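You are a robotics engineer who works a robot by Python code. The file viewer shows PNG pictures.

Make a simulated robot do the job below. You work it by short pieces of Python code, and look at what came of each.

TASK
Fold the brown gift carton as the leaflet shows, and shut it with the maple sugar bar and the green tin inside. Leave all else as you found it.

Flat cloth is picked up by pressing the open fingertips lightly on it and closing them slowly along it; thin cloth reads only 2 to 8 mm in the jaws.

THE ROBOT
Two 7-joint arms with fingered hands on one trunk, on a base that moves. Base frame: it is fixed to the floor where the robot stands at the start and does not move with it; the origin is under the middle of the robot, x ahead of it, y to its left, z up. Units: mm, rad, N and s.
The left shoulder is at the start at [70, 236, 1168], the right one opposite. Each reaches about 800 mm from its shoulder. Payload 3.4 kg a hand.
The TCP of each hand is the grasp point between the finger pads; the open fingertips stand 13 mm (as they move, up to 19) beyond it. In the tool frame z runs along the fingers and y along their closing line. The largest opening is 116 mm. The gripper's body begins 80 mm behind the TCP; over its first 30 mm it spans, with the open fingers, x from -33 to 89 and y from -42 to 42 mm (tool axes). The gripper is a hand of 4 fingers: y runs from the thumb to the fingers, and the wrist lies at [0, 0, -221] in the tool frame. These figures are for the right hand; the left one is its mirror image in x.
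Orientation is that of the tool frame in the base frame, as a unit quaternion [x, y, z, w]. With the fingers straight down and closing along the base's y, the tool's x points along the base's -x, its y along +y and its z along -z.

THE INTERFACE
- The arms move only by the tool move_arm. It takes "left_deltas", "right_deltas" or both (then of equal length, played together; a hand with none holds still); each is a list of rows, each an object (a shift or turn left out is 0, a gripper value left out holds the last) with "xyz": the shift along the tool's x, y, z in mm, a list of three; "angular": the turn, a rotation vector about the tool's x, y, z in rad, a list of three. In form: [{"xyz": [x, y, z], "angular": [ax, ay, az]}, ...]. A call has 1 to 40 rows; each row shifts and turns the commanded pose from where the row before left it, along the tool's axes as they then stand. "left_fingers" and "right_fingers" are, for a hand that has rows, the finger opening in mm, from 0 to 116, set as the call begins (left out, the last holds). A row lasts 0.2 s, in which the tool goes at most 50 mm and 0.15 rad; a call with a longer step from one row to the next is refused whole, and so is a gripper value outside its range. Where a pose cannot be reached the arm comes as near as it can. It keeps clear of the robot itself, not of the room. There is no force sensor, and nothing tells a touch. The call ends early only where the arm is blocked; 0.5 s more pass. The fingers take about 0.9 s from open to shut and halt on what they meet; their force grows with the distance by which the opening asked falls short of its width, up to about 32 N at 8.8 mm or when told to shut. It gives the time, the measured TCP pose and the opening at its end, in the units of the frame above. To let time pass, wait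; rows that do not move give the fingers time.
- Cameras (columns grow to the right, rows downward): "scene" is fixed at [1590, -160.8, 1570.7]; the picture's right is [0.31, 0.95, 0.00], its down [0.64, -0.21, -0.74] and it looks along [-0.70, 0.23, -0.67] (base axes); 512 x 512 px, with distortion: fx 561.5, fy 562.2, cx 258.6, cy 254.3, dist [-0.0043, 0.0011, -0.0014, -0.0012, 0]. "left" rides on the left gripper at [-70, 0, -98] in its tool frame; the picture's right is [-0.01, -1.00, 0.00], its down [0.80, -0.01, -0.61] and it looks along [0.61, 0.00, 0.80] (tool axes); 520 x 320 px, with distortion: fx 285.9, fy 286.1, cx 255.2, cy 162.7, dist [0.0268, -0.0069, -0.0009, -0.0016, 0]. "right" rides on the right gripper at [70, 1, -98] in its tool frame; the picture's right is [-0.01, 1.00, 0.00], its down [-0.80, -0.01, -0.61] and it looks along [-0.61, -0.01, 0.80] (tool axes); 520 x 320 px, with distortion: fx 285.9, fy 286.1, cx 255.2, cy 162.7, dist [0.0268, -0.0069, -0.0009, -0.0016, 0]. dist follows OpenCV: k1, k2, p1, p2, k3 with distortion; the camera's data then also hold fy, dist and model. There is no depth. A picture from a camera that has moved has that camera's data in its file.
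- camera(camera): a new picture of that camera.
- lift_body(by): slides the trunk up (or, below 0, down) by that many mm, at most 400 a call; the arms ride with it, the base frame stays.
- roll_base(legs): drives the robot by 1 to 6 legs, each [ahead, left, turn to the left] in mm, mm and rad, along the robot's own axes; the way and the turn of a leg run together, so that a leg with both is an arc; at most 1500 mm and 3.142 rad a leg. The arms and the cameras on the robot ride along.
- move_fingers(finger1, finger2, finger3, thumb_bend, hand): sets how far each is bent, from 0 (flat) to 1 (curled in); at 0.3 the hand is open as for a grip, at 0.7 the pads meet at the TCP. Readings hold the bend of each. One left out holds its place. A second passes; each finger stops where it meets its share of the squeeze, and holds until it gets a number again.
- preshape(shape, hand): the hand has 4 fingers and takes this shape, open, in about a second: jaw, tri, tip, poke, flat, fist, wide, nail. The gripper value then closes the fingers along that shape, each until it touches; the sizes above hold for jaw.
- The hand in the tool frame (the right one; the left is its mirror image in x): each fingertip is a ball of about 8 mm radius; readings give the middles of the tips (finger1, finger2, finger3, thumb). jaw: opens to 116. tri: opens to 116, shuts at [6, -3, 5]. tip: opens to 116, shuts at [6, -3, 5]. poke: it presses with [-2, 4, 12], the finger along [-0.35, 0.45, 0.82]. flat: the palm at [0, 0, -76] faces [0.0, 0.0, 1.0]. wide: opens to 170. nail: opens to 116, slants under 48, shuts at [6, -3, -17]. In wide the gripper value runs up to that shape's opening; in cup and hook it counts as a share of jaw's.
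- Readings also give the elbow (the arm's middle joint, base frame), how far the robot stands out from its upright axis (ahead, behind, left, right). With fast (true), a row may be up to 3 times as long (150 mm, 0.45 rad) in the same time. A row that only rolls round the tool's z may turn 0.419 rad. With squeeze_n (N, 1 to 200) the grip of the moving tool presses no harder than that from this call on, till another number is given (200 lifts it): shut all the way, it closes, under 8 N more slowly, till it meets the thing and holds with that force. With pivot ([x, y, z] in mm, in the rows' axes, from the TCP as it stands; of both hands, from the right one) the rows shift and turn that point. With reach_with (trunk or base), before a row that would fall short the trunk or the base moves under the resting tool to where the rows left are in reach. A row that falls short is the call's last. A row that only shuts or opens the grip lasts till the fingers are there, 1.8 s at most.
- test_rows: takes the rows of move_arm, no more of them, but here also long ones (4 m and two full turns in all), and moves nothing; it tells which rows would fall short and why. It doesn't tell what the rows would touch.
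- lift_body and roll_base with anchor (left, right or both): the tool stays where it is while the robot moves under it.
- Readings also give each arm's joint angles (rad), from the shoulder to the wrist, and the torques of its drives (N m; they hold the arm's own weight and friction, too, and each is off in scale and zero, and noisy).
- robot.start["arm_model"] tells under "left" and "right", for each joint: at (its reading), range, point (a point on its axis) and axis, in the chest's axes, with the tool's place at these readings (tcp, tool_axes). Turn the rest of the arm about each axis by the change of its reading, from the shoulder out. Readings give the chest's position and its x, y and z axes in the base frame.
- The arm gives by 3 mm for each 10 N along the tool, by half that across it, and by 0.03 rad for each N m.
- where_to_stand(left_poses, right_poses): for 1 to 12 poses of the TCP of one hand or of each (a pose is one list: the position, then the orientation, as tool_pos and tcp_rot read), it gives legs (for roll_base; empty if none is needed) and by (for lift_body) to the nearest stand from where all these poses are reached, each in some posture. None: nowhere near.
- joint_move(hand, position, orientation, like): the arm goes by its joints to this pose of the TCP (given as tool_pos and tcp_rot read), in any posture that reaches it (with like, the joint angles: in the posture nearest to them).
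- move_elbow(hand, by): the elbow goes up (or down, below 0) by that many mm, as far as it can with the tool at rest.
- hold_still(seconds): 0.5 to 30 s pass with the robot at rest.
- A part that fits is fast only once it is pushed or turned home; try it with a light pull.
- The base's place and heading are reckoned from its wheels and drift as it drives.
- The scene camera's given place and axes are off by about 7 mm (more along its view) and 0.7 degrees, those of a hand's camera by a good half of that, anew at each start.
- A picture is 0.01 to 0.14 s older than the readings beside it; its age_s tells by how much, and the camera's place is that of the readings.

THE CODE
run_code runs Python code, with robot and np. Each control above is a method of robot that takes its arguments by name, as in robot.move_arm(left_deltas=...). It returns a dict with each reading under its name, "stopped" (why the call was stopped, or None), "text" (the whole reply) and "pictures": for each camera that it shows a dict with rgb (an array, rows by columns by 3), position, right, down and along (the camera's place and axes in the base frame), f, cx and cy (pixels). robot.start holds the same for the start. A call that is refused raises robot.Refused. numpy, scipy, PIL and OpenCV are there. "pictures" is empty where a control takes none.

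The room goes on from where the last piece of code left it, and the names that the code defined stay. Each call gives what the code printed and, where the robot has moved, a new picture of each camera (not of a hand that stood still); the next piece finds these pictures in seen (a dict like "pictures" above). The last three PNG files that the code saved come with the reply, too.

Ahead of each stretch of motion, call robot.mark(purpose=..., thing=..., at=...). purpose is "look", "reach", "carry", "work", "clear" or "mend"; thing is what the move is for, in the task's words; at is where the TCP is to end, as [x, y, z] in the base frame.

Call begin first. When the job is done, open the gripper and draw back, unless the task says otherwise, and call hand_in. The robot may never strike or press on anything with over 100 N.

Request:
begin()

```text
The code runs in /workdir/runs/start0.
t: 0.0
left_tool_pos: [428.9, 273.9, 1049.4]
left_tcp_rot: [0.001, 1.0, 0.0, 0.0]
left_width: 115.8
left_shape: jaw
left_bend: [0.3, 0.3, 0.3, 0.3]
left_fingertips: [[-19.3, 66.3, 4.1], [18.7, 66.4, 4.9], [19.4, -66.5, 4.8], [-19.0, -65.4, 5.4]]
left_joint angles: [1.29, 1.044, -0.897, 1.981, -1.545, 2.018, -0.679]
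left_joint torques: [9.4, 1.44, 5.52, 0.92, 0.06, -0.07, 0.13]
left_elbow: [226.9, 462.9, 1141.2]
right_tool_pos: [507.6, -180.6, 1018.7]
right_tcp_rot: [0.0, 1.0, -0.001, 0.0]
right_width: 115.9
right_shape: jaw
right_bend: [0.3, 0.3, 0.3, 0.3]
right_fingertips: [[19.7, 65.9, 4.5], [-19.4, 65.8, 5.1], [-18.8, -66.4, 5.5], [19.1, -65.9, 4.8]]
right_joint angles: [1.278, 0.641, -0.946, 1.639, -1.803, 2.012, 2.44]
right_joint torques: [13.22, 0.78, 5.13, 1.32, 0.03, 0.03, -0.08]
right_elbow: [298.4, -381.4, 1116.1]
trunk travel left (down, up): [-675.0, 265.0]
robot x, y, heading: [-0.5, 0.0, 0.002]
stands out: [558.0, 263.0, 543.0, 451.0]
chest position: [9.9, 7.4, 1168.9]
chest axes: [[1.0, -0.0001, -0.0085], [0.0, 1.0, -0.006], [0.0085, 0.006, 0.9999]]
at 0 s; pictures: scene, right, left
```

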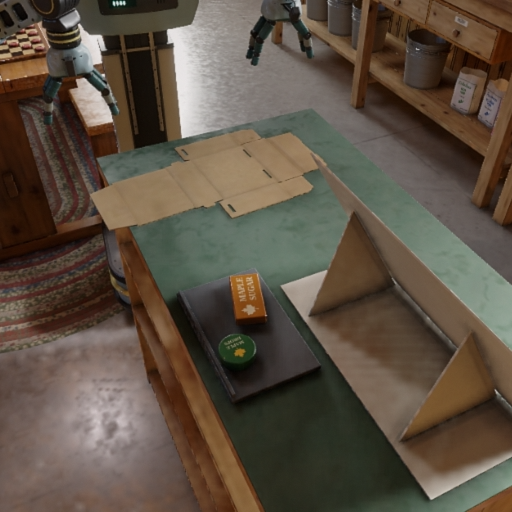

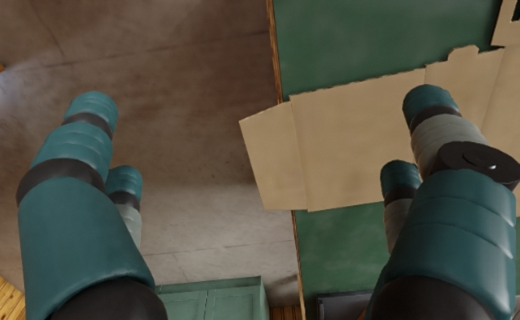

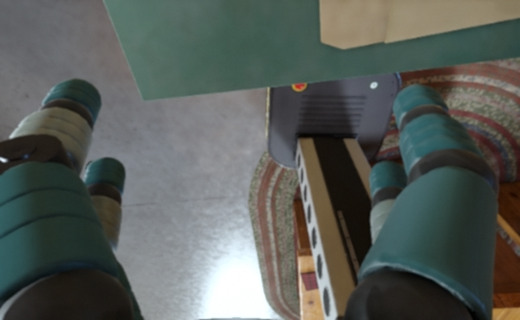

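```python
from PIL import Image
import cv2, json
print(robot.start.keys())
P=robot.start['pictures']
for k,v in P.items():
    print(k,{a:(b if a!='rgb' else b.shape) for a,b in v.items()})
def up(img,name,s=2,box=None):
    im=Image.fromarray(img)
    if box: im=im.crop(box)
    im=im.resize((int(im.width*s),int(im.height*s)),Image.LANCZOS); im.save(name)
up(P['scene']['rgb'],'s.png',2)
up(P['scene']['rgb'],'s2.png',4,(80,100,350,250))
print(robot.start['arm_model'])
print(robot.start['text'])
```

```text
dict_keys(['stopped', 'text', 't', 'left_tool_pos', 'left_tcp_rot', 'left_width', 'left_shape', 'left_bend', 'left_fingertips', 'left_joint angles', 'left_joint torques', 'left_elbow', 'right_tool_pos', 'right_tcp_rot', 'right_width', 'right_shape', 'right_bend', 'right_fingertips', 'right_joint angles', 'right_joint torques', 'right_elbow', 'trunk travel left (down, up)', 'robot x, y, heading', 'stands out', 'chest position', 'chest axes', 'pictures', 'arm_model'])
scene {'position': array([1590. , -160.8, 1570.7]), 'right': array([0.3133, 0.9496, 0.    ]), 'down': array([ 0.6367, -0.2101, -0.742 ]), 'along': array([-0.7046,  0.2325, -0.6704]), 'f': 561.5, 'cx': 258.6, 'cy': 254.3, 'fy': 562.2, 'dist': array([-0.0043,  0.0011, -0.0014, -0.0012,  0.    ]), 'model': 'radial', 'age_s': 0.074, 'rgb': (512, 512, 3)}
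right {'position': array([ 437.1, -179.6, 1117.7]), 'right': array([ 0.0084,  1.    , -0.0023]), 'down': array([ 0.7958, -0.0053,  0.6055]), 'along': array([ 0.6055, -0.0069, -0.7959]), 'f': 285.9, 'cx': 255.2, 'cy': 162.7, 'fy': 286.1, 'dist': array([ 0.0268, -0.0069, -0.0009, -0.0016,  0.    ]), 'model': 'radial', 'age_s': 0.044, 'rgb': (320, 520, 3)}
left {'position': array([ 499. ,  274. , 1145.6]), 'right': array([ 0.0082, -1.    , -0.0011]), 'down': array([-0.7956, -0.0073,  0.6058]), 'along': array([-0.6058, -0.0041, -0.7956]), 'f': 285.9, 'cx': 255.2, 'cy': 162.7, 'fy': 286.1, 'dist': array([ 0.0268, -0.0069, -0.0009, -0.0016,  0.    ]), 'model': 'radial', 'age_s': 0.026, 'rgb': (320, 520, 3)}
{'left': {'at': [1.28893, 1.04441, -0.89727, 1.98025, -1.54392, 2.01812, -0.67963], 'range': [[-1.15192, 2.96706], [-0.40143, 2.56563], [-2.56563, 2.56563], [0.03491, 2.51327], [-2.86234, 2.86234], [-2.00713, 2.00713], [-3.00197, 3.00197]], 'point': [[60.1, 162.2, 0.9], [60.1, 229.1, 1.3], [99.8, 300.1, -9.4], [215.9, 454.4, -22.5], [292.2, 404.0, 20.9], [407.6, 258.1, 110.3], [408.5, 258.8, 55.3]], 'axis': [[0.0001, -1.0, -0.006], [0.27, -0.0058, 0.9628], [-0.4838, -0.8654, 0.1305], [0.3082, -0.308, -0.9001], [-0.5589, 0.7071, -0.4333], [0.7779, 0.628, 0.0215], [-0.0173, -0.0128, 0.9998]], 'slides': [False, False, False, False, False, False, False], 'tcp': [411.4, 260.9, -111.0], 'tool_axes': [[-0.9999, 0.0006, -0.0173], [0.0003, 0.9999, 0.0129], [0.0173, 0.0128, -0.9998]]}, 'right': {'at': [1.27758, 0.64019, -0.94649, 1.63886, -1.80223, 2.01289, 2.44084], 'range': [[-1.15192, 2.96706], [-0.40143, 2.56563], [-2.56563, 2.56563], [0.03491, 2.51327], [-2.86234, 2.86234], [-2.00713, 2.00713], [-3.00197, 3.00197]], 'point': [[60.1, -176.2, -1.2], [60.1, -243.1, -1.6], [123.3, -292.0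, -20.3], [288.7, -387.5, -51.9], [367.8, -336.6, -14.5], [486.6, -194.7, 77.0], [487.5, -194.2, 22.0]], 'axis': [[0.0001, -1.0, -0.006], [-0.2809, 0.0057, -0.9597], [0.7697, -0.596, -0.2288], [-0.1072, -0.474, 0.874], [0.5755, 0.6872, 0.4433], [-0.7645, 0.6446, -0.0066], [0.0161, 0.0088, -0.9998]], 'slides': [False, False, False, False, False, False, False], 'tcp': [490.2, -192.8, -144.4], 'tool_axes': [[-0.9999, -0.0003, -0.0161], [-0.0005, 1.0, 0.0088], [0.0161, 0.0088, -0.9998]]}}
t: 0.0
left_tool_pos: [428.9, 273.9, 1049.4]
left_tcp_rot: [0.001, 1.0, 0.0, 0.0]
left_width: 115.8
left_shape: jaw
left_bend: [0.3, 0.3, 0.3, 0.3]
left_fingertips: [[-19.3, 66.3, 4.1], [18.7, 66.4, 4.9], [19.4, -66.5, 4.8], [-19.0, -65.4, 5.4]]
left_joint angles: [1.29, 1.044, -0.897, 1.981, -1.545, 2.018, -0.679]
left_joint torques: [9.4, 1.44, 5.52, 0.92, 0.06, -0.07, 0.13]
left_elbow: [226.9, 462.9, 1141.2]
right_tool_pos: [507.6, -180.6, 1018.7]
right_tcp_rot: [0.0, 1.0, -0.001, 0.0]
right_width: 115.9
right_shape: jaw
right_bend: [0.3, 0.3, 0.3, 0.3]
right_fingertips: [[19.7, 65.9, 4.5], [-19.4, 65.8, 5.1], [-18.8, -66.4, 5.5], [19.1, -65.9, 4.8]]
right_joint angles: [1.278, 0.641, -0.946, 1.639, -1.803, 2.012, 2.44]
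right_joint torques: [13.22, 0.78, 5.13, 1.32, 0.03, 0.03, -0.08]
right_elbow: [298.4, -381.4, 1116.1]
trunk travel left (down, up): [-675.0, 265.0]
robot x, y, heading: [-0.5, 0.0, 0.002]
stands out: [558.0, 263.0, 543.0, 451.0]
chest position: [9.9, 7.4, 1168.9]
chest axes: [[1.0, -0.0001, -0.0085], [0.0, 1.0, -0.006], [0.0085, 0.006, 0.9999]]
at 0 s; pictures: s.png, s2.png
```

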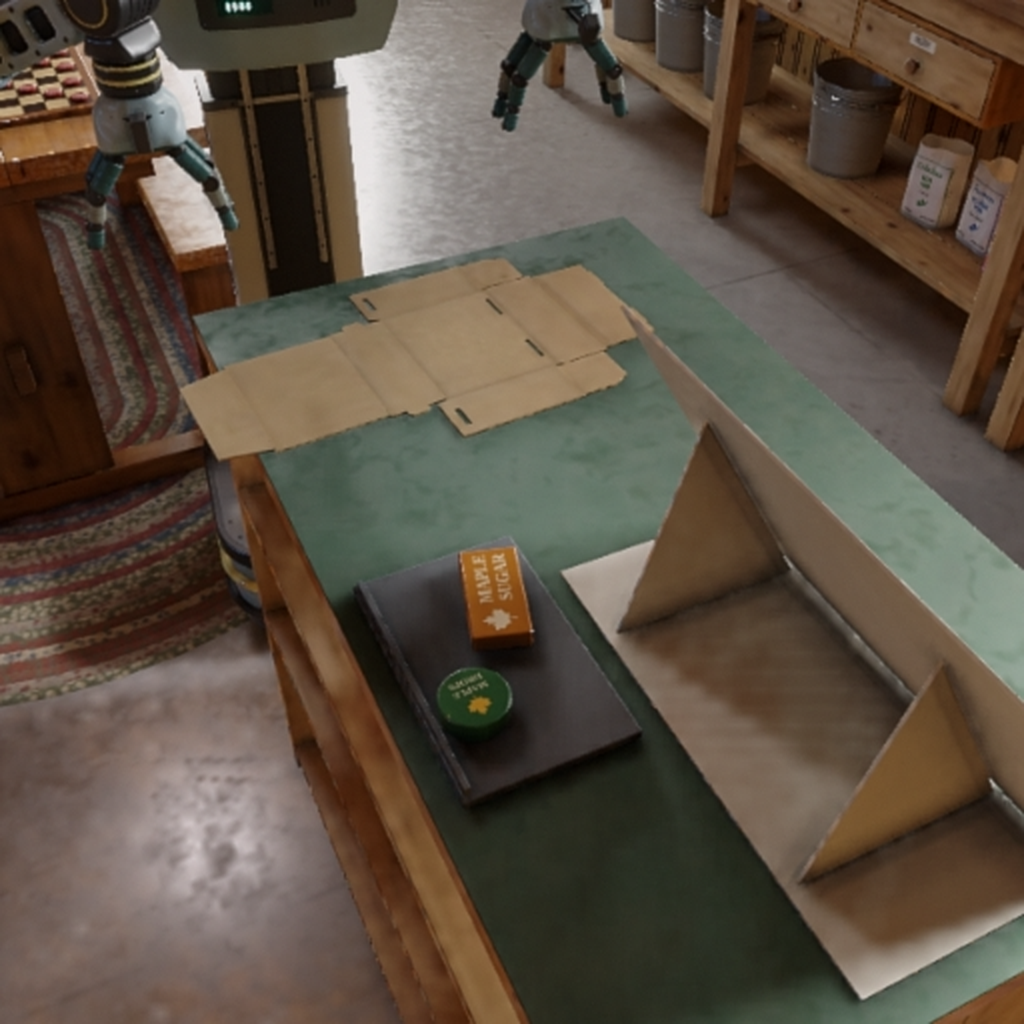

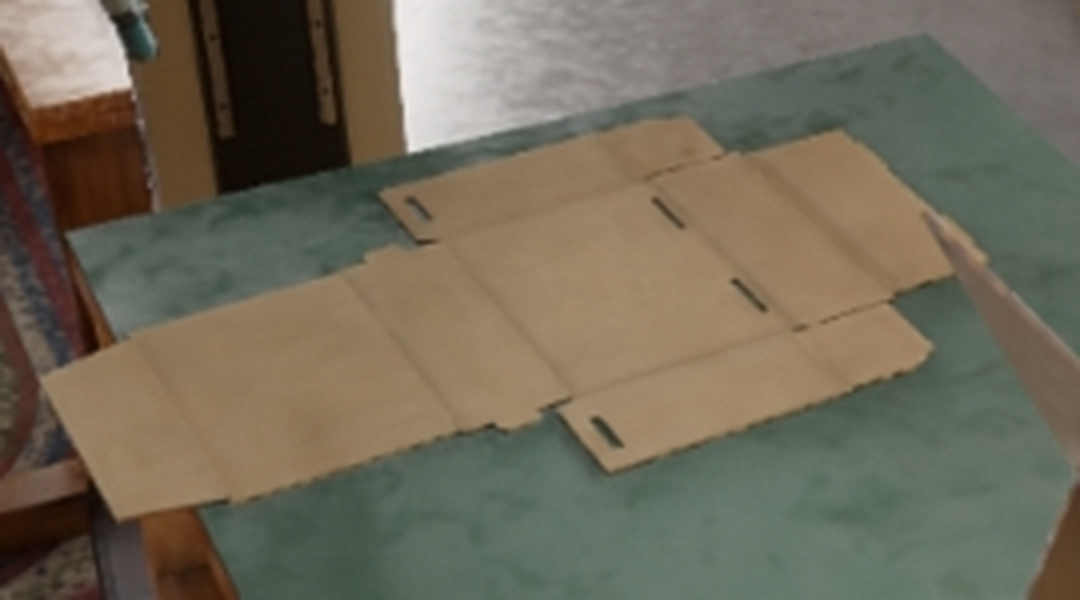

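```python
from scipy.spatial.transform import Rotation as Rot
np.set_printoptions(precision=3,suppress=True,linewidth=150)
def ray(c,u,v):
    K=np.array([[c['f'],0,c['cx']],[0,c['fy'],c['cy']],[0,0,1.]])
    p=cv2.undistortPoints(np.array([[[u,v]]],float),K,np.array(c['dist']))[0,0]
    d=c['right']*p[0]+c['down']*p[1]+c['along']; return np.array(c['position']),d/np.linalg.norm(d)
def onz(c,u,v,z):
    o,d=ray(c,u,v); return o+d*(z-o[2])/d[2]
def tri(*obs):
    A=np.zeros((3,3));b=np.zeros(3);rs=[]
    for c,u,v in obs:
        o,d=ray(c,u,v);M=np.eye(3)-np.outer(d,d);A+=M;b+=M@o;rs.append((o,M))
    p=np.linalg.solve(A,b); return p,[round(float(np.linalg.norm(M@(p-o))),1) for o,M in rs]
def proj(c,p):
    p=np.atleast_2d(np.array(p,float))-c['position']
    q=np.stack([p@c['right'],p@c['down'],p@c['along']],1)
    K=np.array([[c['f'],0,c['cx']],[0,c['fy'],c['cy']],[0,0,1.]])
    return cv2.projectPoints(q,np.zeros(3),np.zeros(3),K,np.array(c['dist']))[0][:,0]
S0,R0,L0=P['scene'],P['right'],P['left']
print(tri((S0,90,194),(R0,238,121)))
print(tri((S0,109,230),(R0,263,209)))
print(tri((S0,312,109),(L0,143,100)))
up(R0['rgb'],'r.png',3); up(L0['rgb'],'l.png',3)
```

```text
(array([ 570.885, -196.803,  875.907]), [0.9, 0.9])
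(array([ 696.507, -172.909,  871.186]), [0.2, 0.2])
(array([372.211, 386.509, 876.018]), [0.0, 0.0])
at 0 s; pictures: r.png, l.png
```

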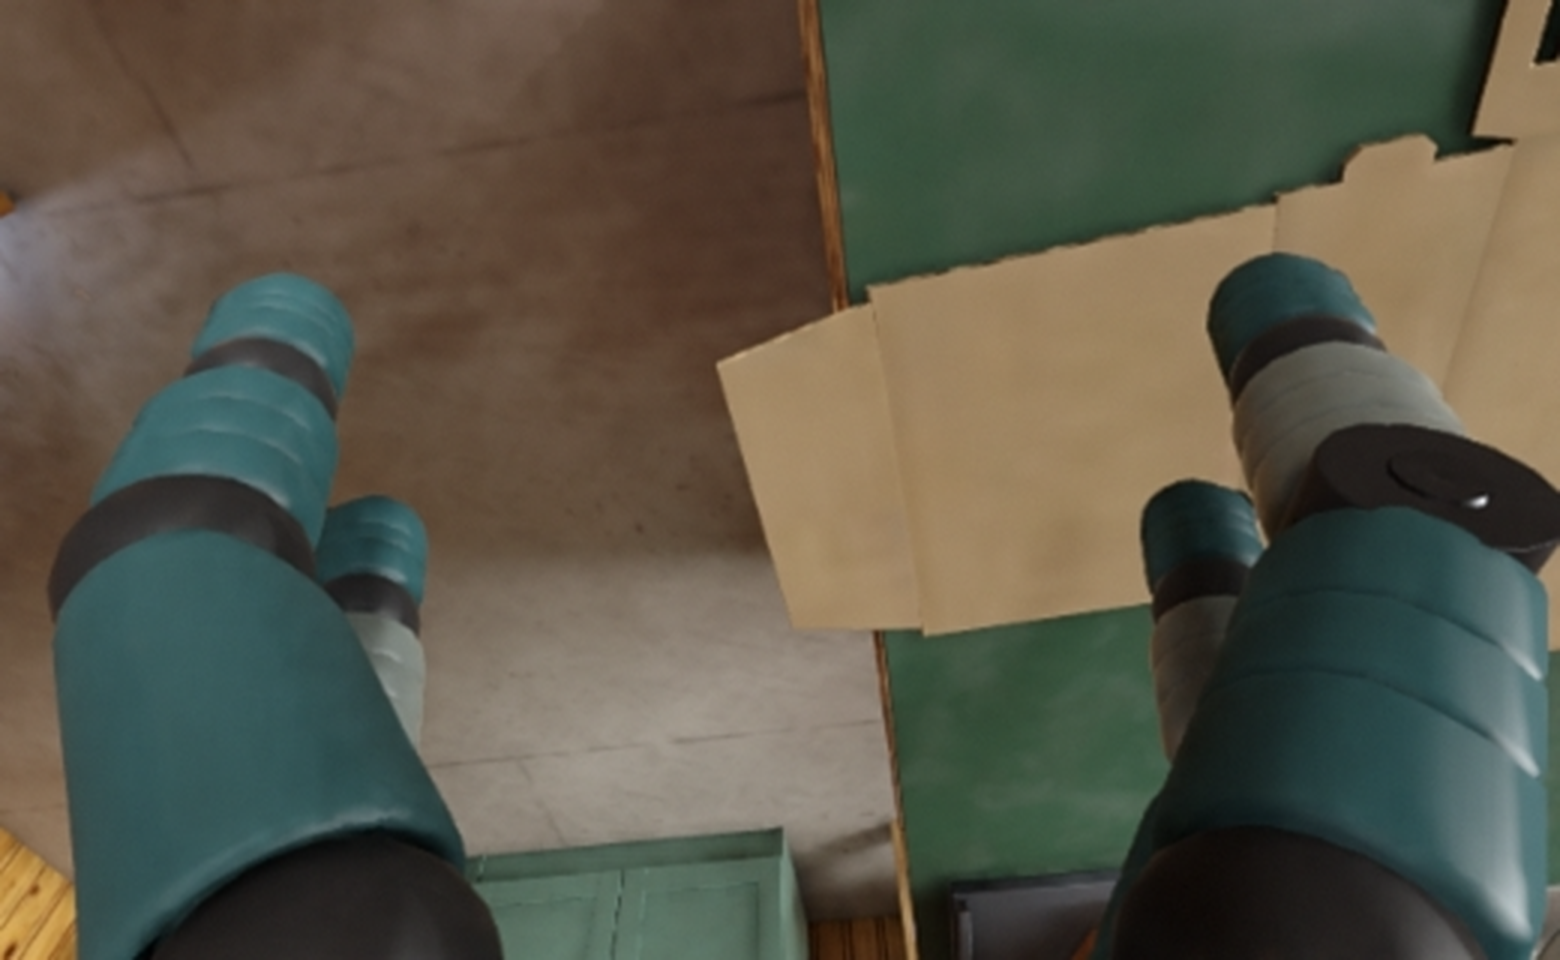

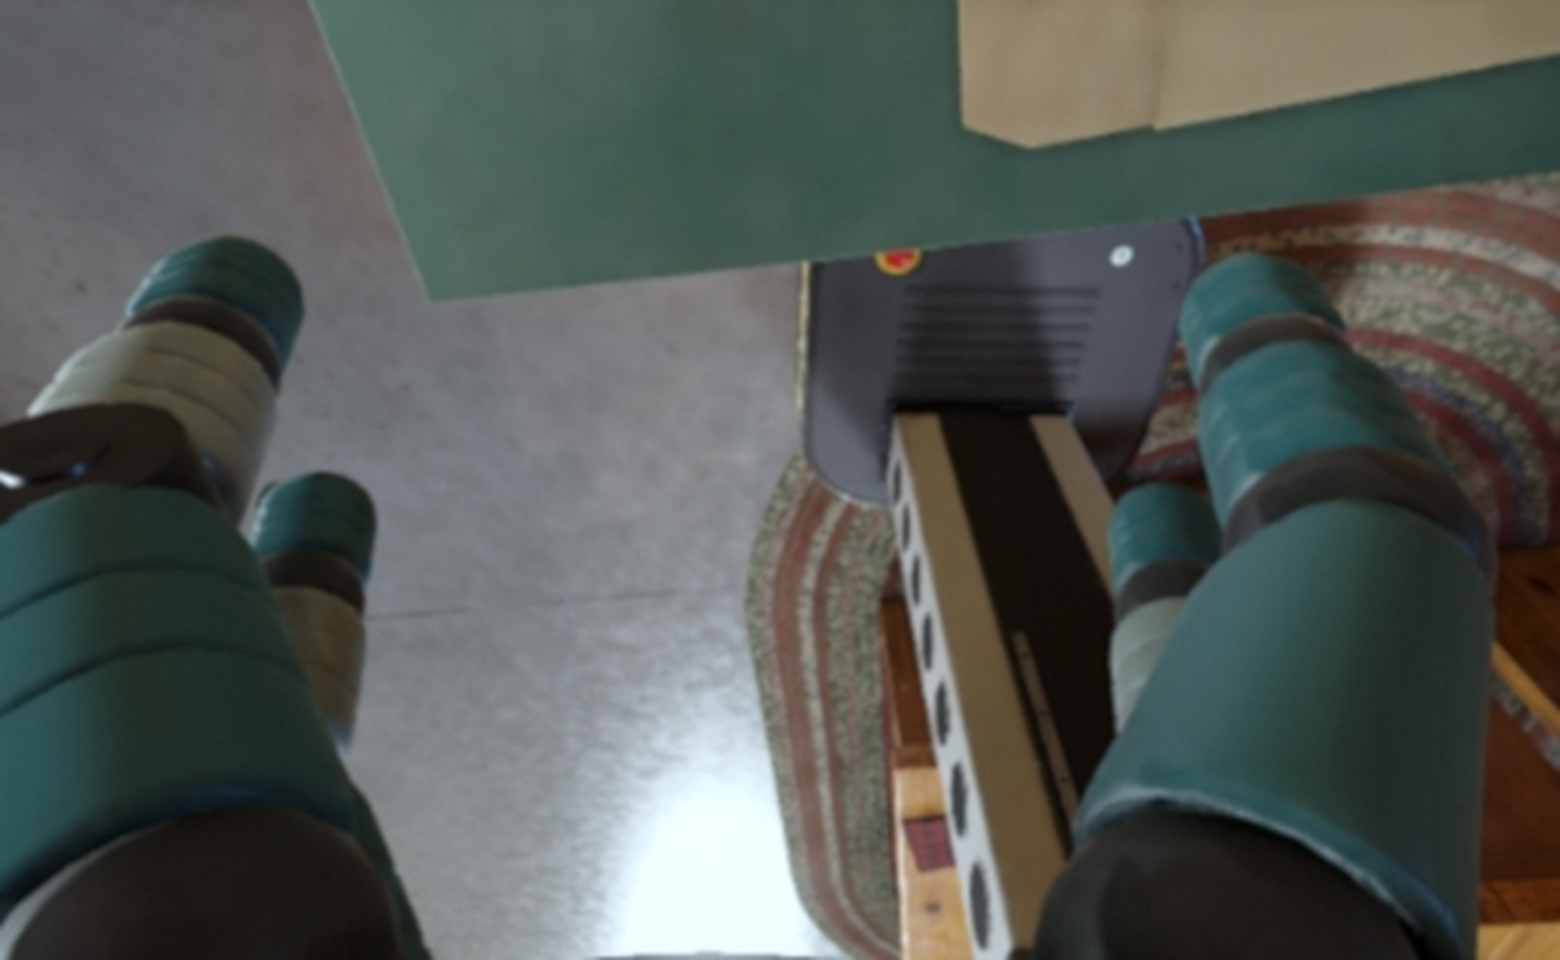

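```python
def ortho(c,z,x0,x1,y0,y1,s=1.0,name=None,grid=50):
    # picture: up = +x, left = +y
    H=int((x1-x0)*s);W=int((y1-y0)*s)
    X=x1-(np.arange(H)+.5)/s;Y=y1-(np.arange(W)+.5)/s
    XX,YY=np.meshgrid(X,Y,indexing='ij')
    pts=np.stack([XX.ravel(),YY.ravel(),np.full(XX.size,z)],1)
    p=pts-c['position']
    q=np.stack([p@c['right'],p@c['down'],p@c['along']],1)
    a=q[:,0]/q[:,2];b=q[:,1]/q[:,2];r2=a*a+b*b;k=c['dist']
    f=1+k[0]*r2+k[1]*r2*r2
    a2=a*f+2*k[2]*a*b+k[3]*(r2+2*a*a);b2=b*f+k[2]*(r2+2*b*b)+2*k[3]*a*b
    u=(a2*c['f']+c['cx']);v=(b2*c['fy']+c['cy'])
    bad=(q[:,2]<=1)|(r2>2.5);u[bad]=-10
    im=cv2.remap(c['rgb'],u.reshape(H,W).astype(np.float32),v.reshape(H,W).astype(np.float32),cv2.INTER_CUBIC)
    im=np.ascontiguousarray(im)
    if grid:
        for x in np.arange(np.ceil(x0/grid)*grid,x1,grid):
            r=int((x1-x)*s);cv2.putText(im,str(int(x)),(2,r),0,0.4,(255,255,0),1)
            for y in np.arange(np.ceil(y0/grid)*grid,y1,grid):
                cc=int((y1-y)*s);cv2.drawMarker(im,(cc,r),(255,255,0),0,7,1)
        for y in np.arange(np.ceil(y0/grid)*grid,y1,grid):
            cc=int((y1-y)*s);cv2.putText(im,str(int(y)),(cc,12),0,0.4,(255,255,0),1)
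    if name: Image.fromarray(im).save(name)
    return im
_=ortho(S0,874,300,1500,-300,500,1.0,'o1.png',100)
_=ortho(S0,874,380,780,-230,400,2.2,'o2.png',50)
```

```text
at 0 s; pictures: o1.png, o2.png
```

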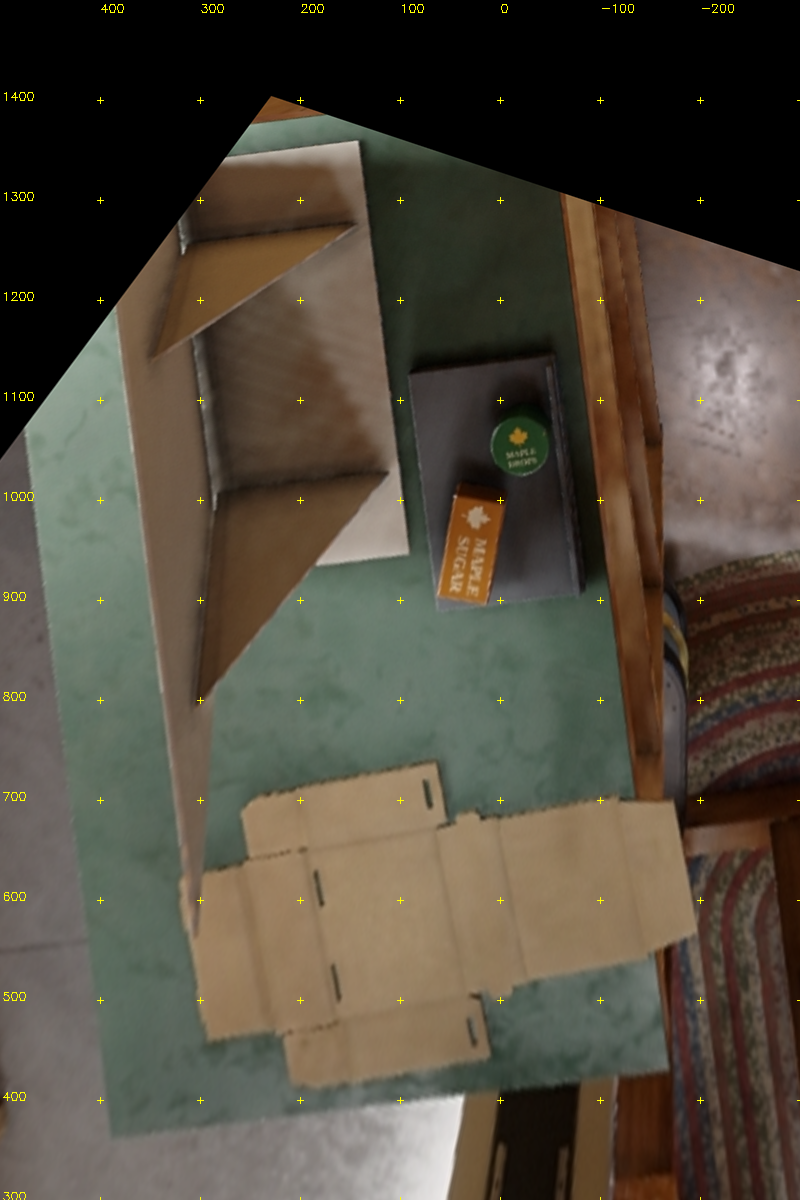

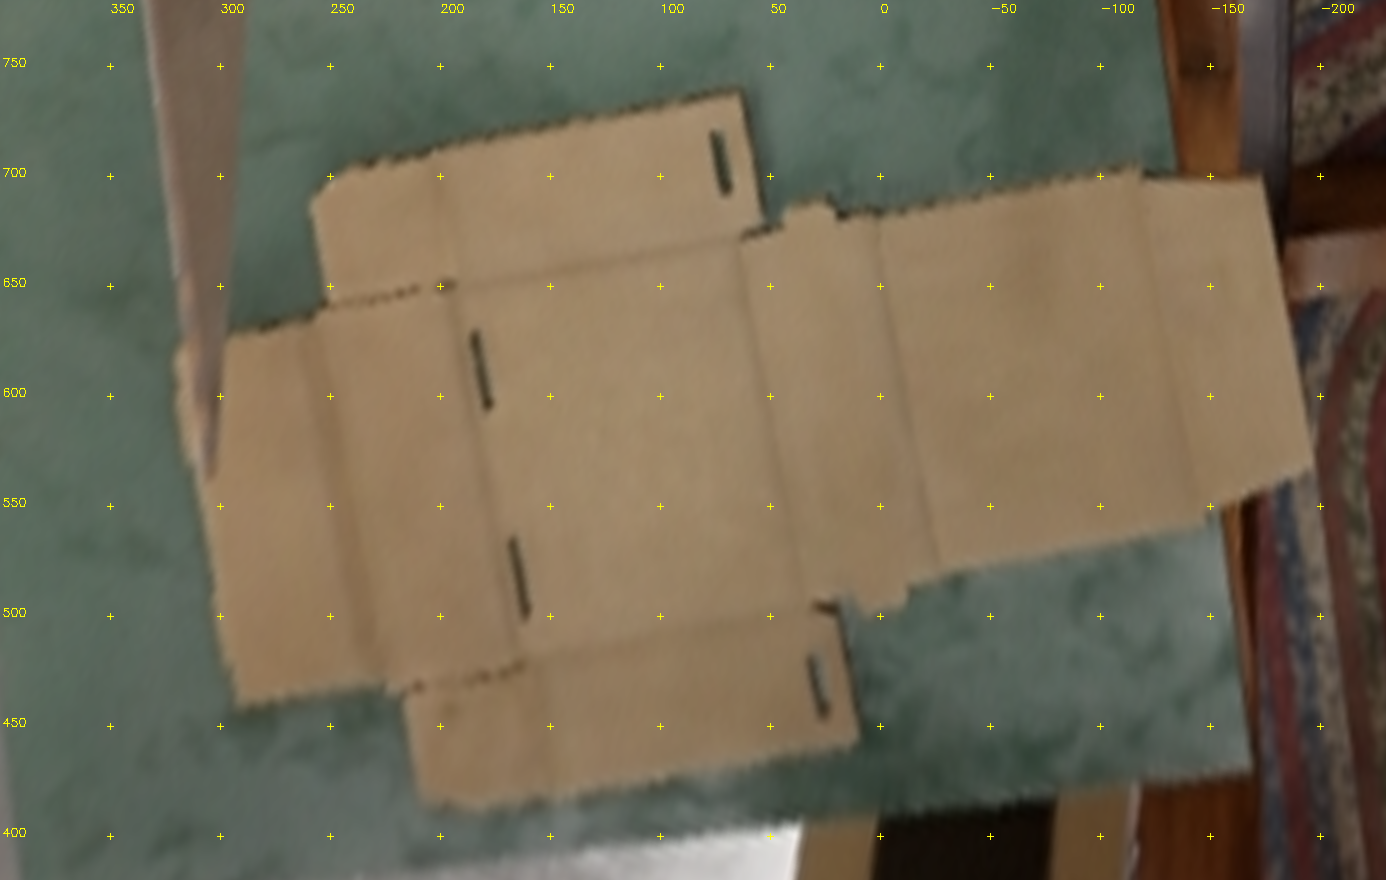

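```python
_=ortho(S0,0,-1800,1500,-1200,2200,0.3,'f1.png',250)
_=ortho(L0,0,-1000,800,-900,1500,0.4,'f2.png',200)
_=ortho(R0,0,400,2500,-1800,600,0.4,'f3.png',200)
for uv in [(357,107),(480,205),(503,223),(277,42)]: print(uv,onz(S0,*uv,0))
for uv in [(282,286),(431,499),(311,315),(401,440),(394,284),(497,395)]: print(uv,onz(S0,*uv,877))
```

```text
(357, 107) [-1103.532  1337.292     0.   ]
(480, 205) [ -61.604 1463.394    0.   ]
(503, 223) [  84.095 1482.743    0.   ]
(277, 42) [-2169.195  1219.127     0.   ]
(282, 286) [951.457  92.66  877.   ]
(431, 499) [1360.022  141.518  877.   ]
(311, 315) [1029.434  115.07   877.   ]
(401, 440) [1276.579  145.43   877.   ]
(394, 284) [1008.19   279.694  877.   ]
(497, 395) [1257.156  312.207  877.   ]
at 0 s; pictures: f1.png, f2.png, f3.png
```

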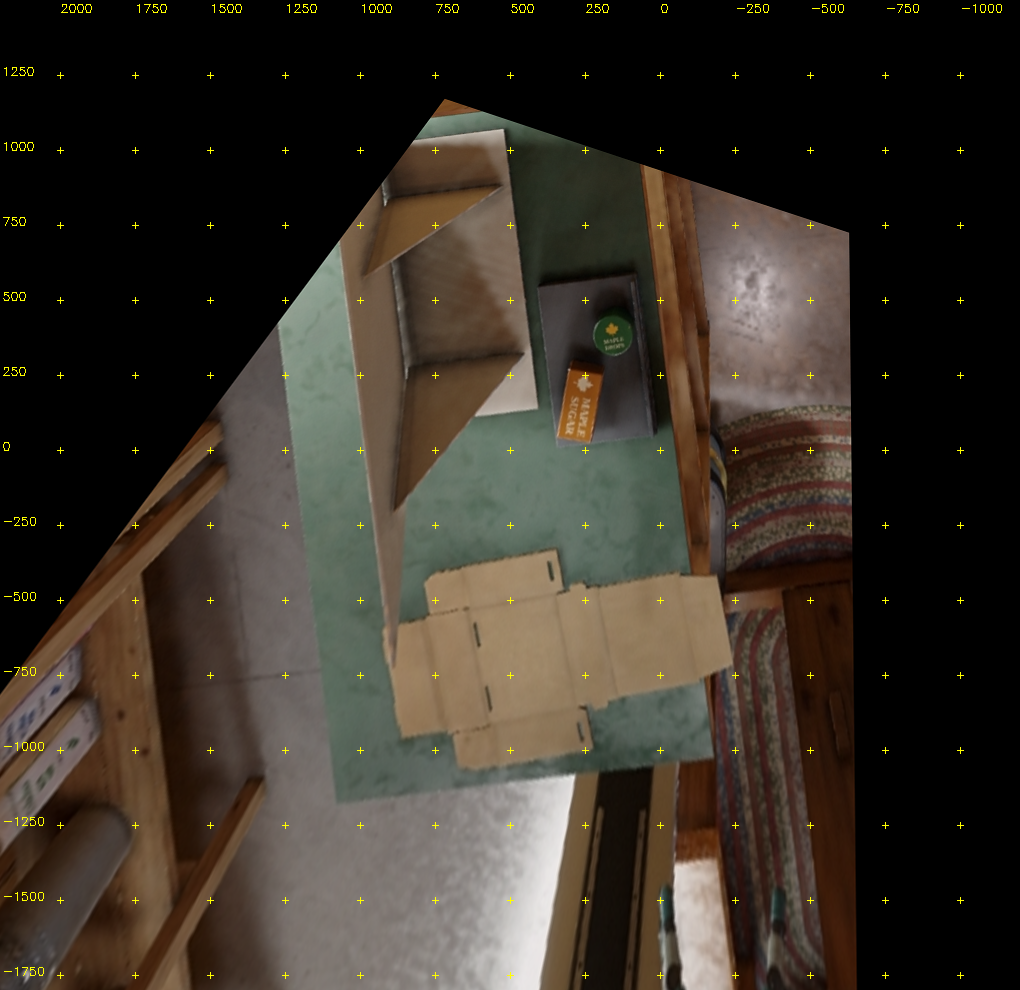

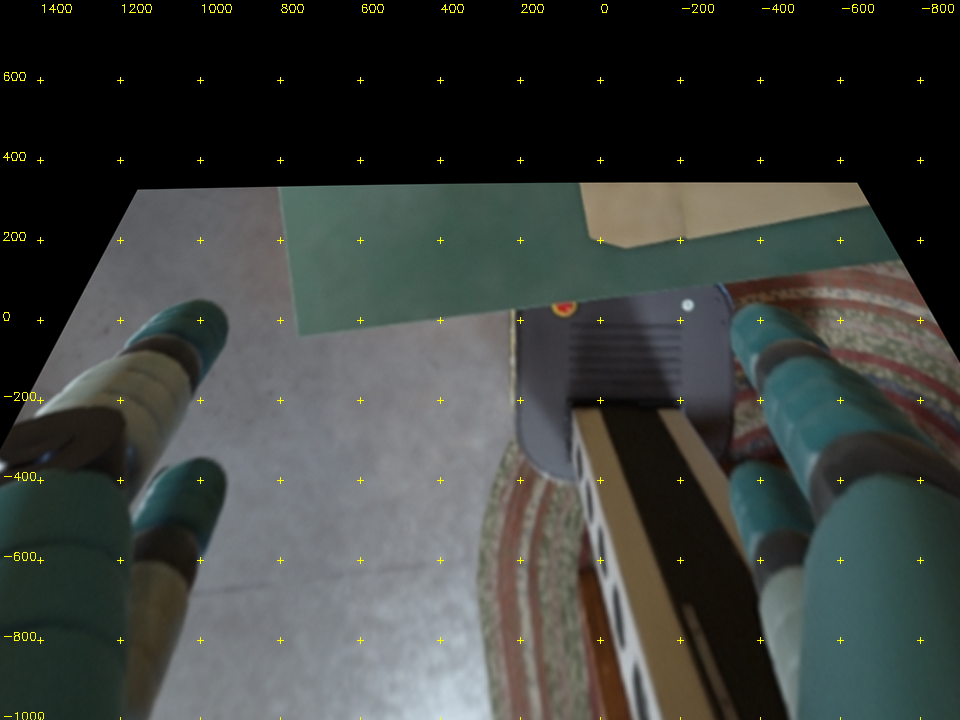

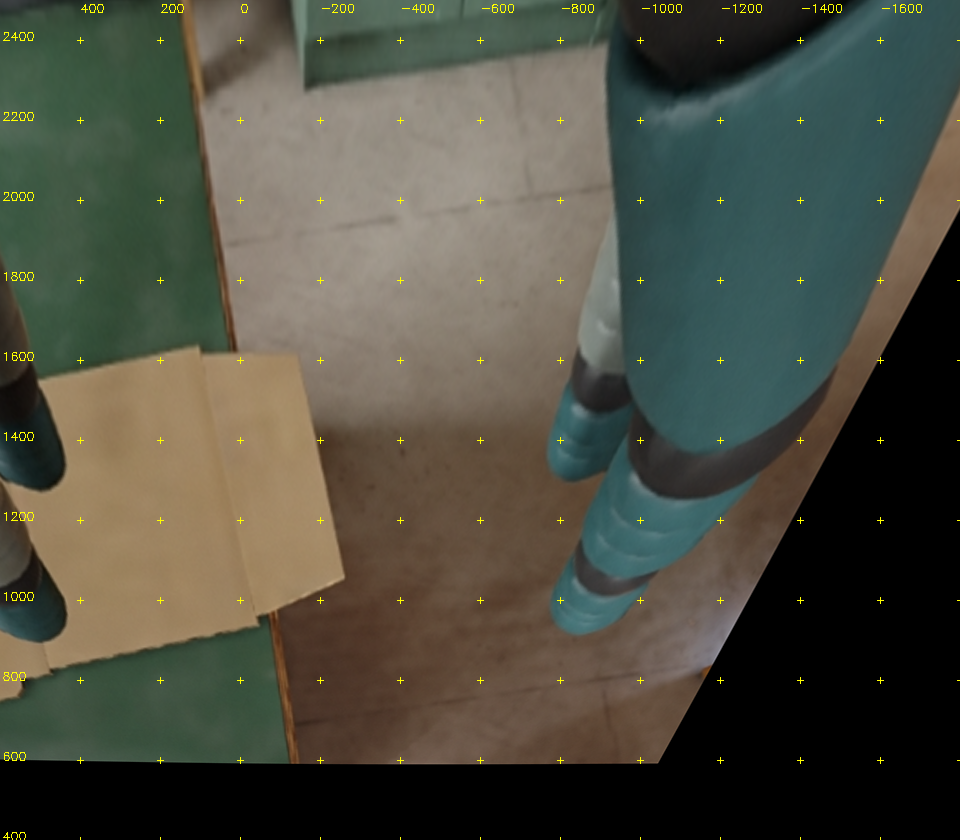

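```python
e=np.array([1360.-951.5,141.5-92.7,0]);e/=np.linalg.norm(e);print(np.degrees(np.arctan2(e[1],e[0])))
o,d=ray(S0,312,152);t=((np.array([951.5,92.7,0])-o)@e)/(d@e);print('top corner',o+t*d)
AM=robot.start['arm_model']
from scipy.optimize import least_squares
def fk(hand,q,allp=False):
    m=AM[hand];T=np.eye(4);pts=[]
    for i in range(7):
        a=np.array(m['axis'][i]);a/=np.linalg.norm(a);p=np.array(m['point'][i])
        pts.append(T[:3,:3]@p+T[:3,3])
        R=Rot.from_rotvec(a*(q[i]-m['at'][i])).as_matrix()
        Ti=np.eye(4);Ti[:3,:3]=R;Ti[:3,3]=p-R@p;T=T@Ti
    pos=T[:3,:3]@np.array(m['tcp'])+T[:3,3];Rm=T[:3,:3]@np.array(m['tool_axes']).T
    return (pos,Rm,np.array(pts)) if allp else (pos,Rm)
print(fk('right',robot.start['right_joint angles'],True))
def Rz(a): return Rot.from_rotvec([0,0,a]).as_matrix()
def ik(hand,pos,Rm,base=(0,0,0),cz=1169.,q0=None,w=0.5):
    B=Rz(base[2]);c=np.array([base[0],base[1],cz])+B@np.array([9.9,7.4,0])
    C=B@np.array(robot.start['chest axes']).T
    p=C.T@(np.array(pos)-c);Rr=C.T@Rm
    rg=np.array(AM[hand]['range']);q0=np.clip(np.array(AM[hand]['at'] if q0 is None else q0),rg[:,0]+1e-3,rg[:,1]-1e-3)
    def f(q):
        a,b=fk(hand,q);return np.r_[a-p,200*Rot.from_matrix(b@Rr.T).as_rotvec(),w*(q-q0)]
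    r=least_squares(f,q0,bounds=(rg[:,0],rg[:,1]));return r.x,np.linalg.norm(r.fun[:6])
def camtool(hand,cpos,along,down):
    along=np.array(along,float);along/=np.linalg.norm(along);down=np.array(down,float);down-=along*(down@along);down/=np.linalg.norm(down)
    z=0.796*along-0.606*down
    x=(-0.606*along-0.796*down) if hand=='right' else (0.606*along+0.796*down)
    y=np.cross(z,x);Rm=np.stack([x,y,z],1);Rm=Rot.from_matrix(Rm).as_matrix()
    return np.array(cpos)-Rm@np.array([70 if hand=='right' else -70,0,-98]),Rm
n=np.array([-e[1],e[0],0])
ctr=np.array([1135,270,1010.])
for base in [(500,800,-0.6),(600,820,-0.8),(650,830,-1.0),(700,830,-0.8)]:
    al=-n*np.cos(0.4)+np.array([0,0,-np.sin(0.4)])
    p,Rm=camtool('right',ctr-330*al,al,[0,0,1])
    print(base,p,ik('right',p,Rm,base))
```

```text
6.812352541910078
top corner [ 946.686  132.998 1135.009]
(array([ 490.573, -193.088, -144.073]), array([[-1.   , -0.   ,  0.018],
       [-0.   ,  1.   ,  0.009],
       [-0.018,  0.009, -1.   ]]), array([[  60.1  , -176.2  ,   -1.2  ],
       [  60.1  , -243.1  ,   -1.6  ],
       [ 123.27 , -292.054,  -20.263],
       [ 288.607, -387.696,  -51.76 ],
       [ 367.717, -336.862,  -14.292],
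       [ 486.555, -195.066,   77.319],
       [ 487.559, -194.547,   22.321]]))
(500, 800, -0.6) [1111.928  463.13  1088.254] (array([ 1.693, -0.401, -1.188,  0.351, -2.365,  1.507,  3.002]), np.float64(72.4788364785504))
(600, 820, -0.8) [1111.928  463.13  1088.254] (array([ 1.694, -0.401, -1.239,  0.584, -2.254,  1.656,  3.002]), np.float64(46.89885575497431))
(650, 830, -1.0) [1111.928  463.13  1088.254] (array([ 1.737, -0.401, -1.353,  0.772, -2.061,  1.601,  3.002]), np.float64(56.361834654101024))
(700, 830, -0.8) [1111.928  463.13  1088.254] (array([ 1.525, -0.368, -0.939,  0.794, -2.642,  2.007,  3.002]), np.float64(18.63444961426951))
at 0 s; pictures: none, as the robot has not moved
```

```python
ctr=np.array([1140,230,1005.])
res=[]
for hand in ['right','left']:
  for yaw in [0,0.25]:
    nn=Rz(yaw)@n
    al=-nn*np.cos(0.6)+np.array([0,0,-np.sin(0.6)])
    p,Rm=camtool(hand,ctr-340*al,al,[0,0,1])
    for bx in [400,550,700,850]:
      for h in [0.1,-0.3,-0.7,-1.1]:
        base=(bx,790+0.11*(bx-400),h)
        q,er=ik(hand,p,Rm,base,cz=1230)
        if er<3: print(hand,yaw,base,p,q)
```

```text
right 0 (550, 806.5, -0.3) [1118.253  412.039 1125.983] [ 1.696  0.014 -1.22   0.346 -2.187  1.763  2.973]
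right 0.25 (400, 790.0, 0.1) [1073.892  400.999 1125.983] [ 1.664  0.504 -1.175  0.485 -2.238  1.732  2.753]
right 0.25 (550, 806.5, -0.3) [1073.892  400.999 1125.983] [ 1.509  0.409 -1.069  1.105 -2.195  1.93   2.971]
right 0.25 (700, 823.0, -0.7) [1073.892  400.999 1125.983] [ 1.455  0.25  -1.069  1.403 -2.13   1.992  3.002]
right 0.25 (700, 823.0, -1.1) [1073.892  400.999 1125.983] [ 1.826 -0.401 -1.567  0.643 -1.646  1.559  2.713]
right 0.25 (850, 839.5, -1.1) [1073.892  400.999 1125.983] [ 1.43   0.164 -1.086  1.609 -2.055  1.98   2.903]
left 0 (550, 806.5, -1.1) [1118.253  412.039 1125.983] [ 1.32   0.766 -0.777  1.267 -1.963  1.764  1.543]
left 0 (700, 823.0, -0.7) [1118.253  412.039 1125.983] [ 1.461 -0.019 -0.961  1.032 -2.066  1.703  1.718]
left 0 (700, 823.0, -1.1) [1118.253  412.039 1125.983] [ 1.183  0.574 -0.687  1.647 -2.069  1.931  1.952]
left 0 (850, 839.5, -0.7) [1118.253  412.039 1125.983] [ 1.376 -0.26  -0.954  1.203 -2.205  1.811  2.032]
left 0 (850, 839.5, -1.1) [1118.253  412.039 1125.983] [ 1.226  0.277 -0.83   1.735 -2.134  2.007  2.307]
left 0.25 (400, 790.0, -1.1) [1073.892  400.999 1125.983] [ 1.528  0.679 -0.916  0.736 -2.036  1.633  1.425]
left 0.25 (550, 806.5, -0.7) [1073.892  400.999 1125.983] [ 1.613 -0.05  -1.055  0.58  -2.012  1.56   1.64 ]
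left 0.25 (550, 806.5, -1.1) [1073.892  400.999 1125.983] [ 1.24   0.67  -0.69   1.422 -2.123  1.863  1.917]
left 0.25 (700, 823.0, -0.7) [1073.892  400.999 1125.983] [ 1.424 -0.134 -0.936  1.083 -2.22   1.775  2.06 ]
left 0.25 (700, 823.0, -1.1) [1073.892  400.999 1125.983] [ 1.203  0.444 -0.743  1.675 -2.178  2.007  2.3  ]
left 0.25 (850, 839.5, -0.7) [1073.892  400.999 1125.983] [ 1.424 -0.401 -1.011  1.112 -2.256  1.823  2.348]
left 0.25 (850, 839.5, -1.1) [1073.892  400.999 1125.983] [ 1.33   0.157 -0.973  1.65  -2.138  2.007  2.66 ]
at 0 s; pictures: none, as the robot has not moved
```

```python
LAST=dict(robot.start)
CMD={}
def pose(h,r=None):
    r=r or LAST
    return np.array(r[h+'_tool_pos'],float),Rot.from_quat(r[h+'_tcp_rot']).as_matrix()
def upd(r,reset=()):
    for k,v in r.items():
        if k not in('pictures',): LAST[k]=v
    for h in reset: CMD[h]=pose(h)
    if r.get('stopped'): print('STOPPED:',r['stopped'])
    return r
for h in('left','right'): CMD[h]=pose(h)
def st(*hs):
    for h in hs or('left','right'):
        p,R=pose(h);print(h,'pos',p,'err',p-CMD[h][0],'rot err',Rot.from_matrix(R@CMD[h][1].T).as_rotvec(),'w',LAST[h+'_width'],'\n   q',LAST[h+'_joint angles'],'tq',LAST[h+'_joint torques'])
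    print('base',LAST['robot x, y, heading'],'chest',LAST['chest position'],'t',LAST['t'])
al=-(Rz(0.25)@n)*np.cos(0.6)+np.array([0,0,-np.sin(0.6)])
pv,Rv=camtool('right',ctr-340*al,al,[0,0,1])
print(ik('right',pv,Rv,(500,800,-0.12)))
robot.mark(purpose='look',thing='leaflet',at=[float(x) for x in pv])
r=upd(robot.roll_base(legs=[[0,290,0]]),('left','right'));st()
C1=robot.camera(camera='right')['pictures']['right']
up(C1['rgb'],'r.png',3)
```

```text
(array([ 1.659,  0.491, -1.07 ,  0.923, -2.203,  1.987,  2.884]), np.float64(0.0029080324992731502))
left pos [ 428.9  566.9 1047.7] err [0. 0. 0.] rot err [0. 0. 0.] w 115.8 
   q [1.281, 1.047, -0.901, 1.953, -1.555, 2.009, -0.712] tq [9.73, 1.37, 5.68, 1.41, 0.12, -0.05, 0.14]
right pos [ 508.8  113.3 1018.6] err [0. 0. 0.] rot err [0. 0. 0.] w 115.9 
   q [1.288, 0.611, -0.96, 1.604, -1.813, 2.014, 2.435] tq [13.4, 1.11, 5.26, 1.76, 0.01, 0.09, -0.06]
base [0.1, 290.4, 0.007] chest [5.0, 291.9, 1167.8] t 2.6
at 3 s; pictures: scene, right, left, r.png
```

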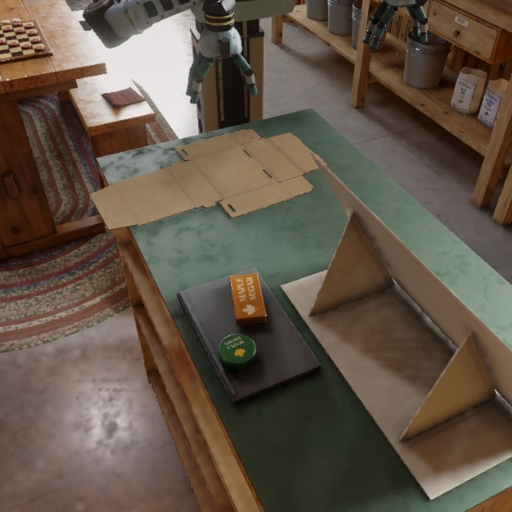

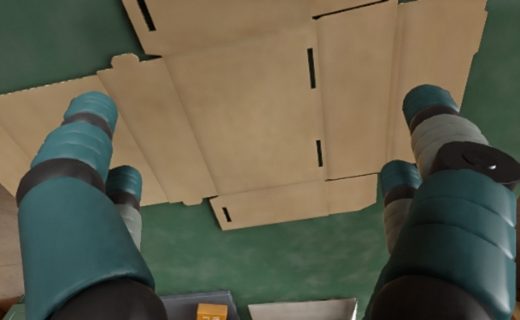

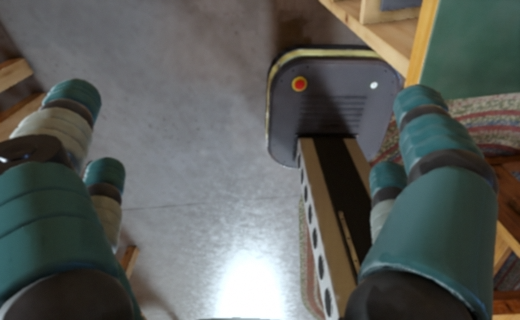

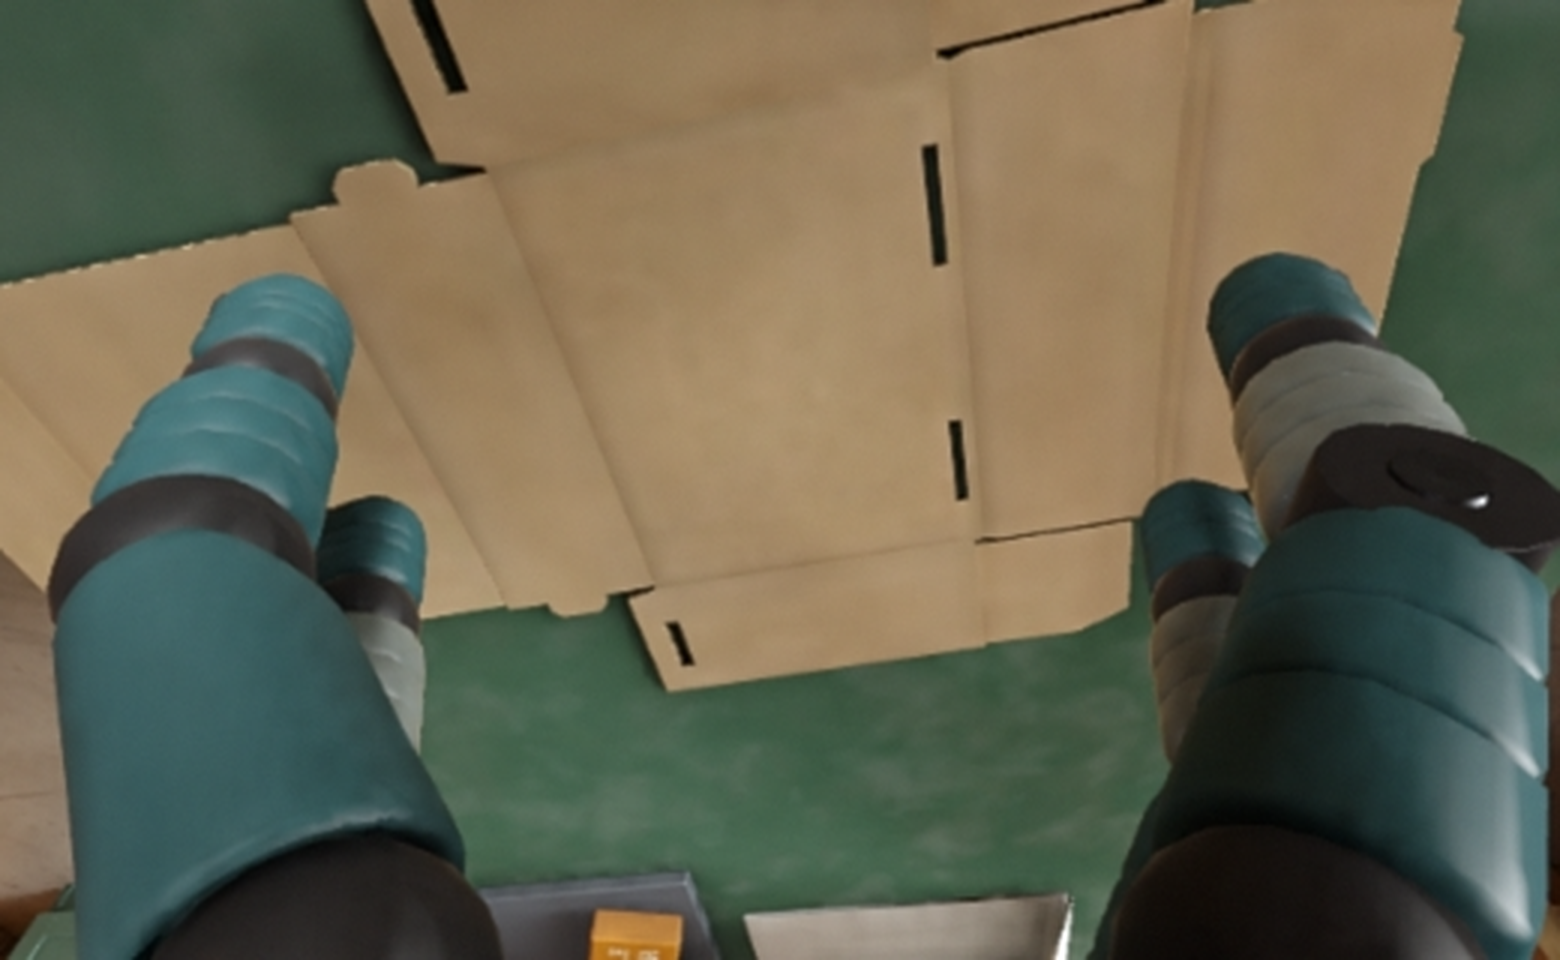

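```python
def mkrows(p0,R0,wps,vmax=40.,wmax=0.13):
    rows=[];p,R=np.array(p0,float),R0
    for wp in wps:
        p1,R1=np.array(wp[0],float),wp[1]
        rv=Rot.from_matrix(R.T@R1).as_rotvec()
        if len(wp)>2 and wp[2] is not None: k=int(wp[2])
        else: k=int(max(1,np.ceil(np.linalg.norm(p1-p)/vmax),np.ceil(np.linalg.norm(rv)/wmax)))
        pa,Ra=p,R
        for i in range(1,k+1):
            pn=pa+(p1-pa)*i/k;Rn=Ra@Rot.from_rotvec(rv*i/k).as_matrix()
            rows.append({'xyz':[float(x) for x in R.T@(pn-p)],'angular':[float(x) for x in Rot.from_matrix(R.T@Rn).as_rotvec()]})
            p,R=pn,Rn
    return rows,(p,R)
ZR={'xyz':[0,0,0],'angular':[0,0,0]}
def go(left=None,right=None,lf=None,rf=None,test=False,vmax=40.,wmax=0.13,**kw):
    args={};ends={}
    for h,w in(('left',left),('right',right)):
        if w is not None:
            args[h+'_deltas'],ends[h]=mkrows(*CMD[h],w,vmax,wmax)
    N=max(len(v) for v in args.values())
    for k in args: args[k]=args[k]+[ZR]*(N-len(args[k]))
    if test:
        r=robot.test_rows(**args);print(N,'rows:',r['text']);return r
    if lf is not None: args['left_fingers']=lf
    if rf is not None: args['right_fingers']=rf
    r=upd(robot.move_arm(**args,**kw))
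    for h in ends: CMD[h]=ends[h]
    if r.get('stopped'): print(r['text'])
    return r
r=upd(robot.roll_base(legs=[[0,520,0],[500,20,-0.12]]),('left','right'));st()
go(right=[(pv,Rv)],test=True)
```

```text
left pos [ 944.6 1021.5 1047.1] err [0. 0. 0.] rot err [0. 0. 0.] w 115.8 
   q [1.281, 1.047, -0.902, 1.953, -1.555, 2.009, -0.71] tq [9.8, 1.9, 5.84, 1.29, 0.14, -0.06, 0.17]
right pos [ 972.5  562.  1018.6] err [0. 0. 0.] rot err [0. 0. 0.] w 115.9 
   q [1.288, 0.613, -0.96, 1.602, -1.813, 2.012, 2.435] tq [13.49, 1.04, 5.26, 1.76, 0.06, 0.1, -0.03]
base [487.6, 795.8, -0.107] chest [491.4, 797.6, 1167.7] t 9.2
9 rows: every row is in reach
right fingertips at the last pose, as now bent (base frame): [[1127.0, 440.0, 1116.0], [1140.0, 406.0, 1128.0], [1017.0, 359.0, 1128.0], [1004.0, 392.0, 1116.0]]
at 9 s; pictures: scene, right, left
```

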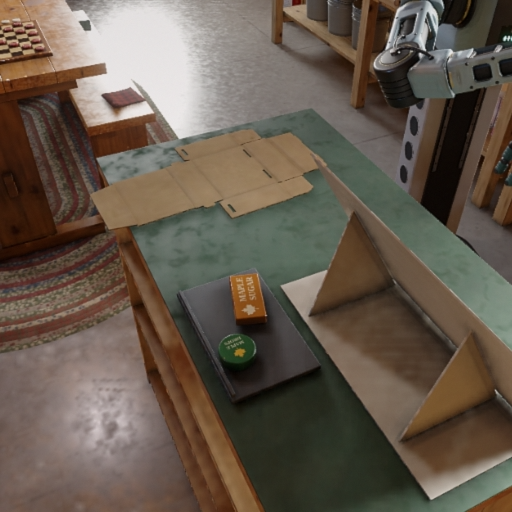

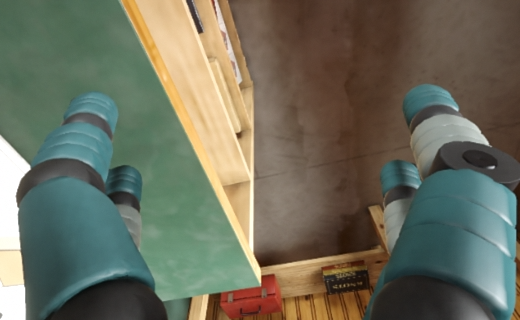

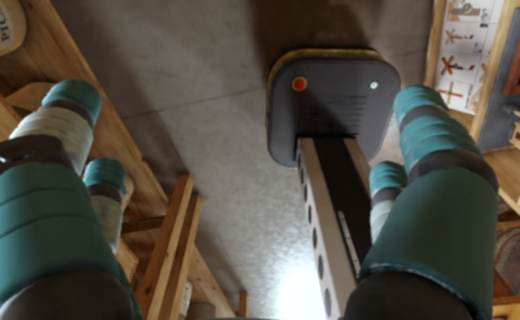

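```python
LL=seen['left']
go(right=[(pv,Rv)]);st('right')
V1=robot.camera(camera='right')['pictures']['right']
up(V1['rgb'][::-1,::-1].copy(),'r.png',3)
up(LL['rgb'],'l.png',5,(400,0,520,160))
```

```text
right pos [1071.4  400.6 1127.3] err [-2.492 -0.399  1.317] rot err [ 0.    -0.004 -0.001] w 115.9 
   q [1.778, 0.522, -1.337, 0.895, -1.979, 1.892, 2.93] tq [14.74, -0.16, 3.81, 0.97, -0.2, 0.02, -0.06]
base [487.6, 795.8, -0.107] chest [492.1, 798.8, 1170.1] t 12.2
at 12 s; pictures: scene, right, r.png, l.png
```

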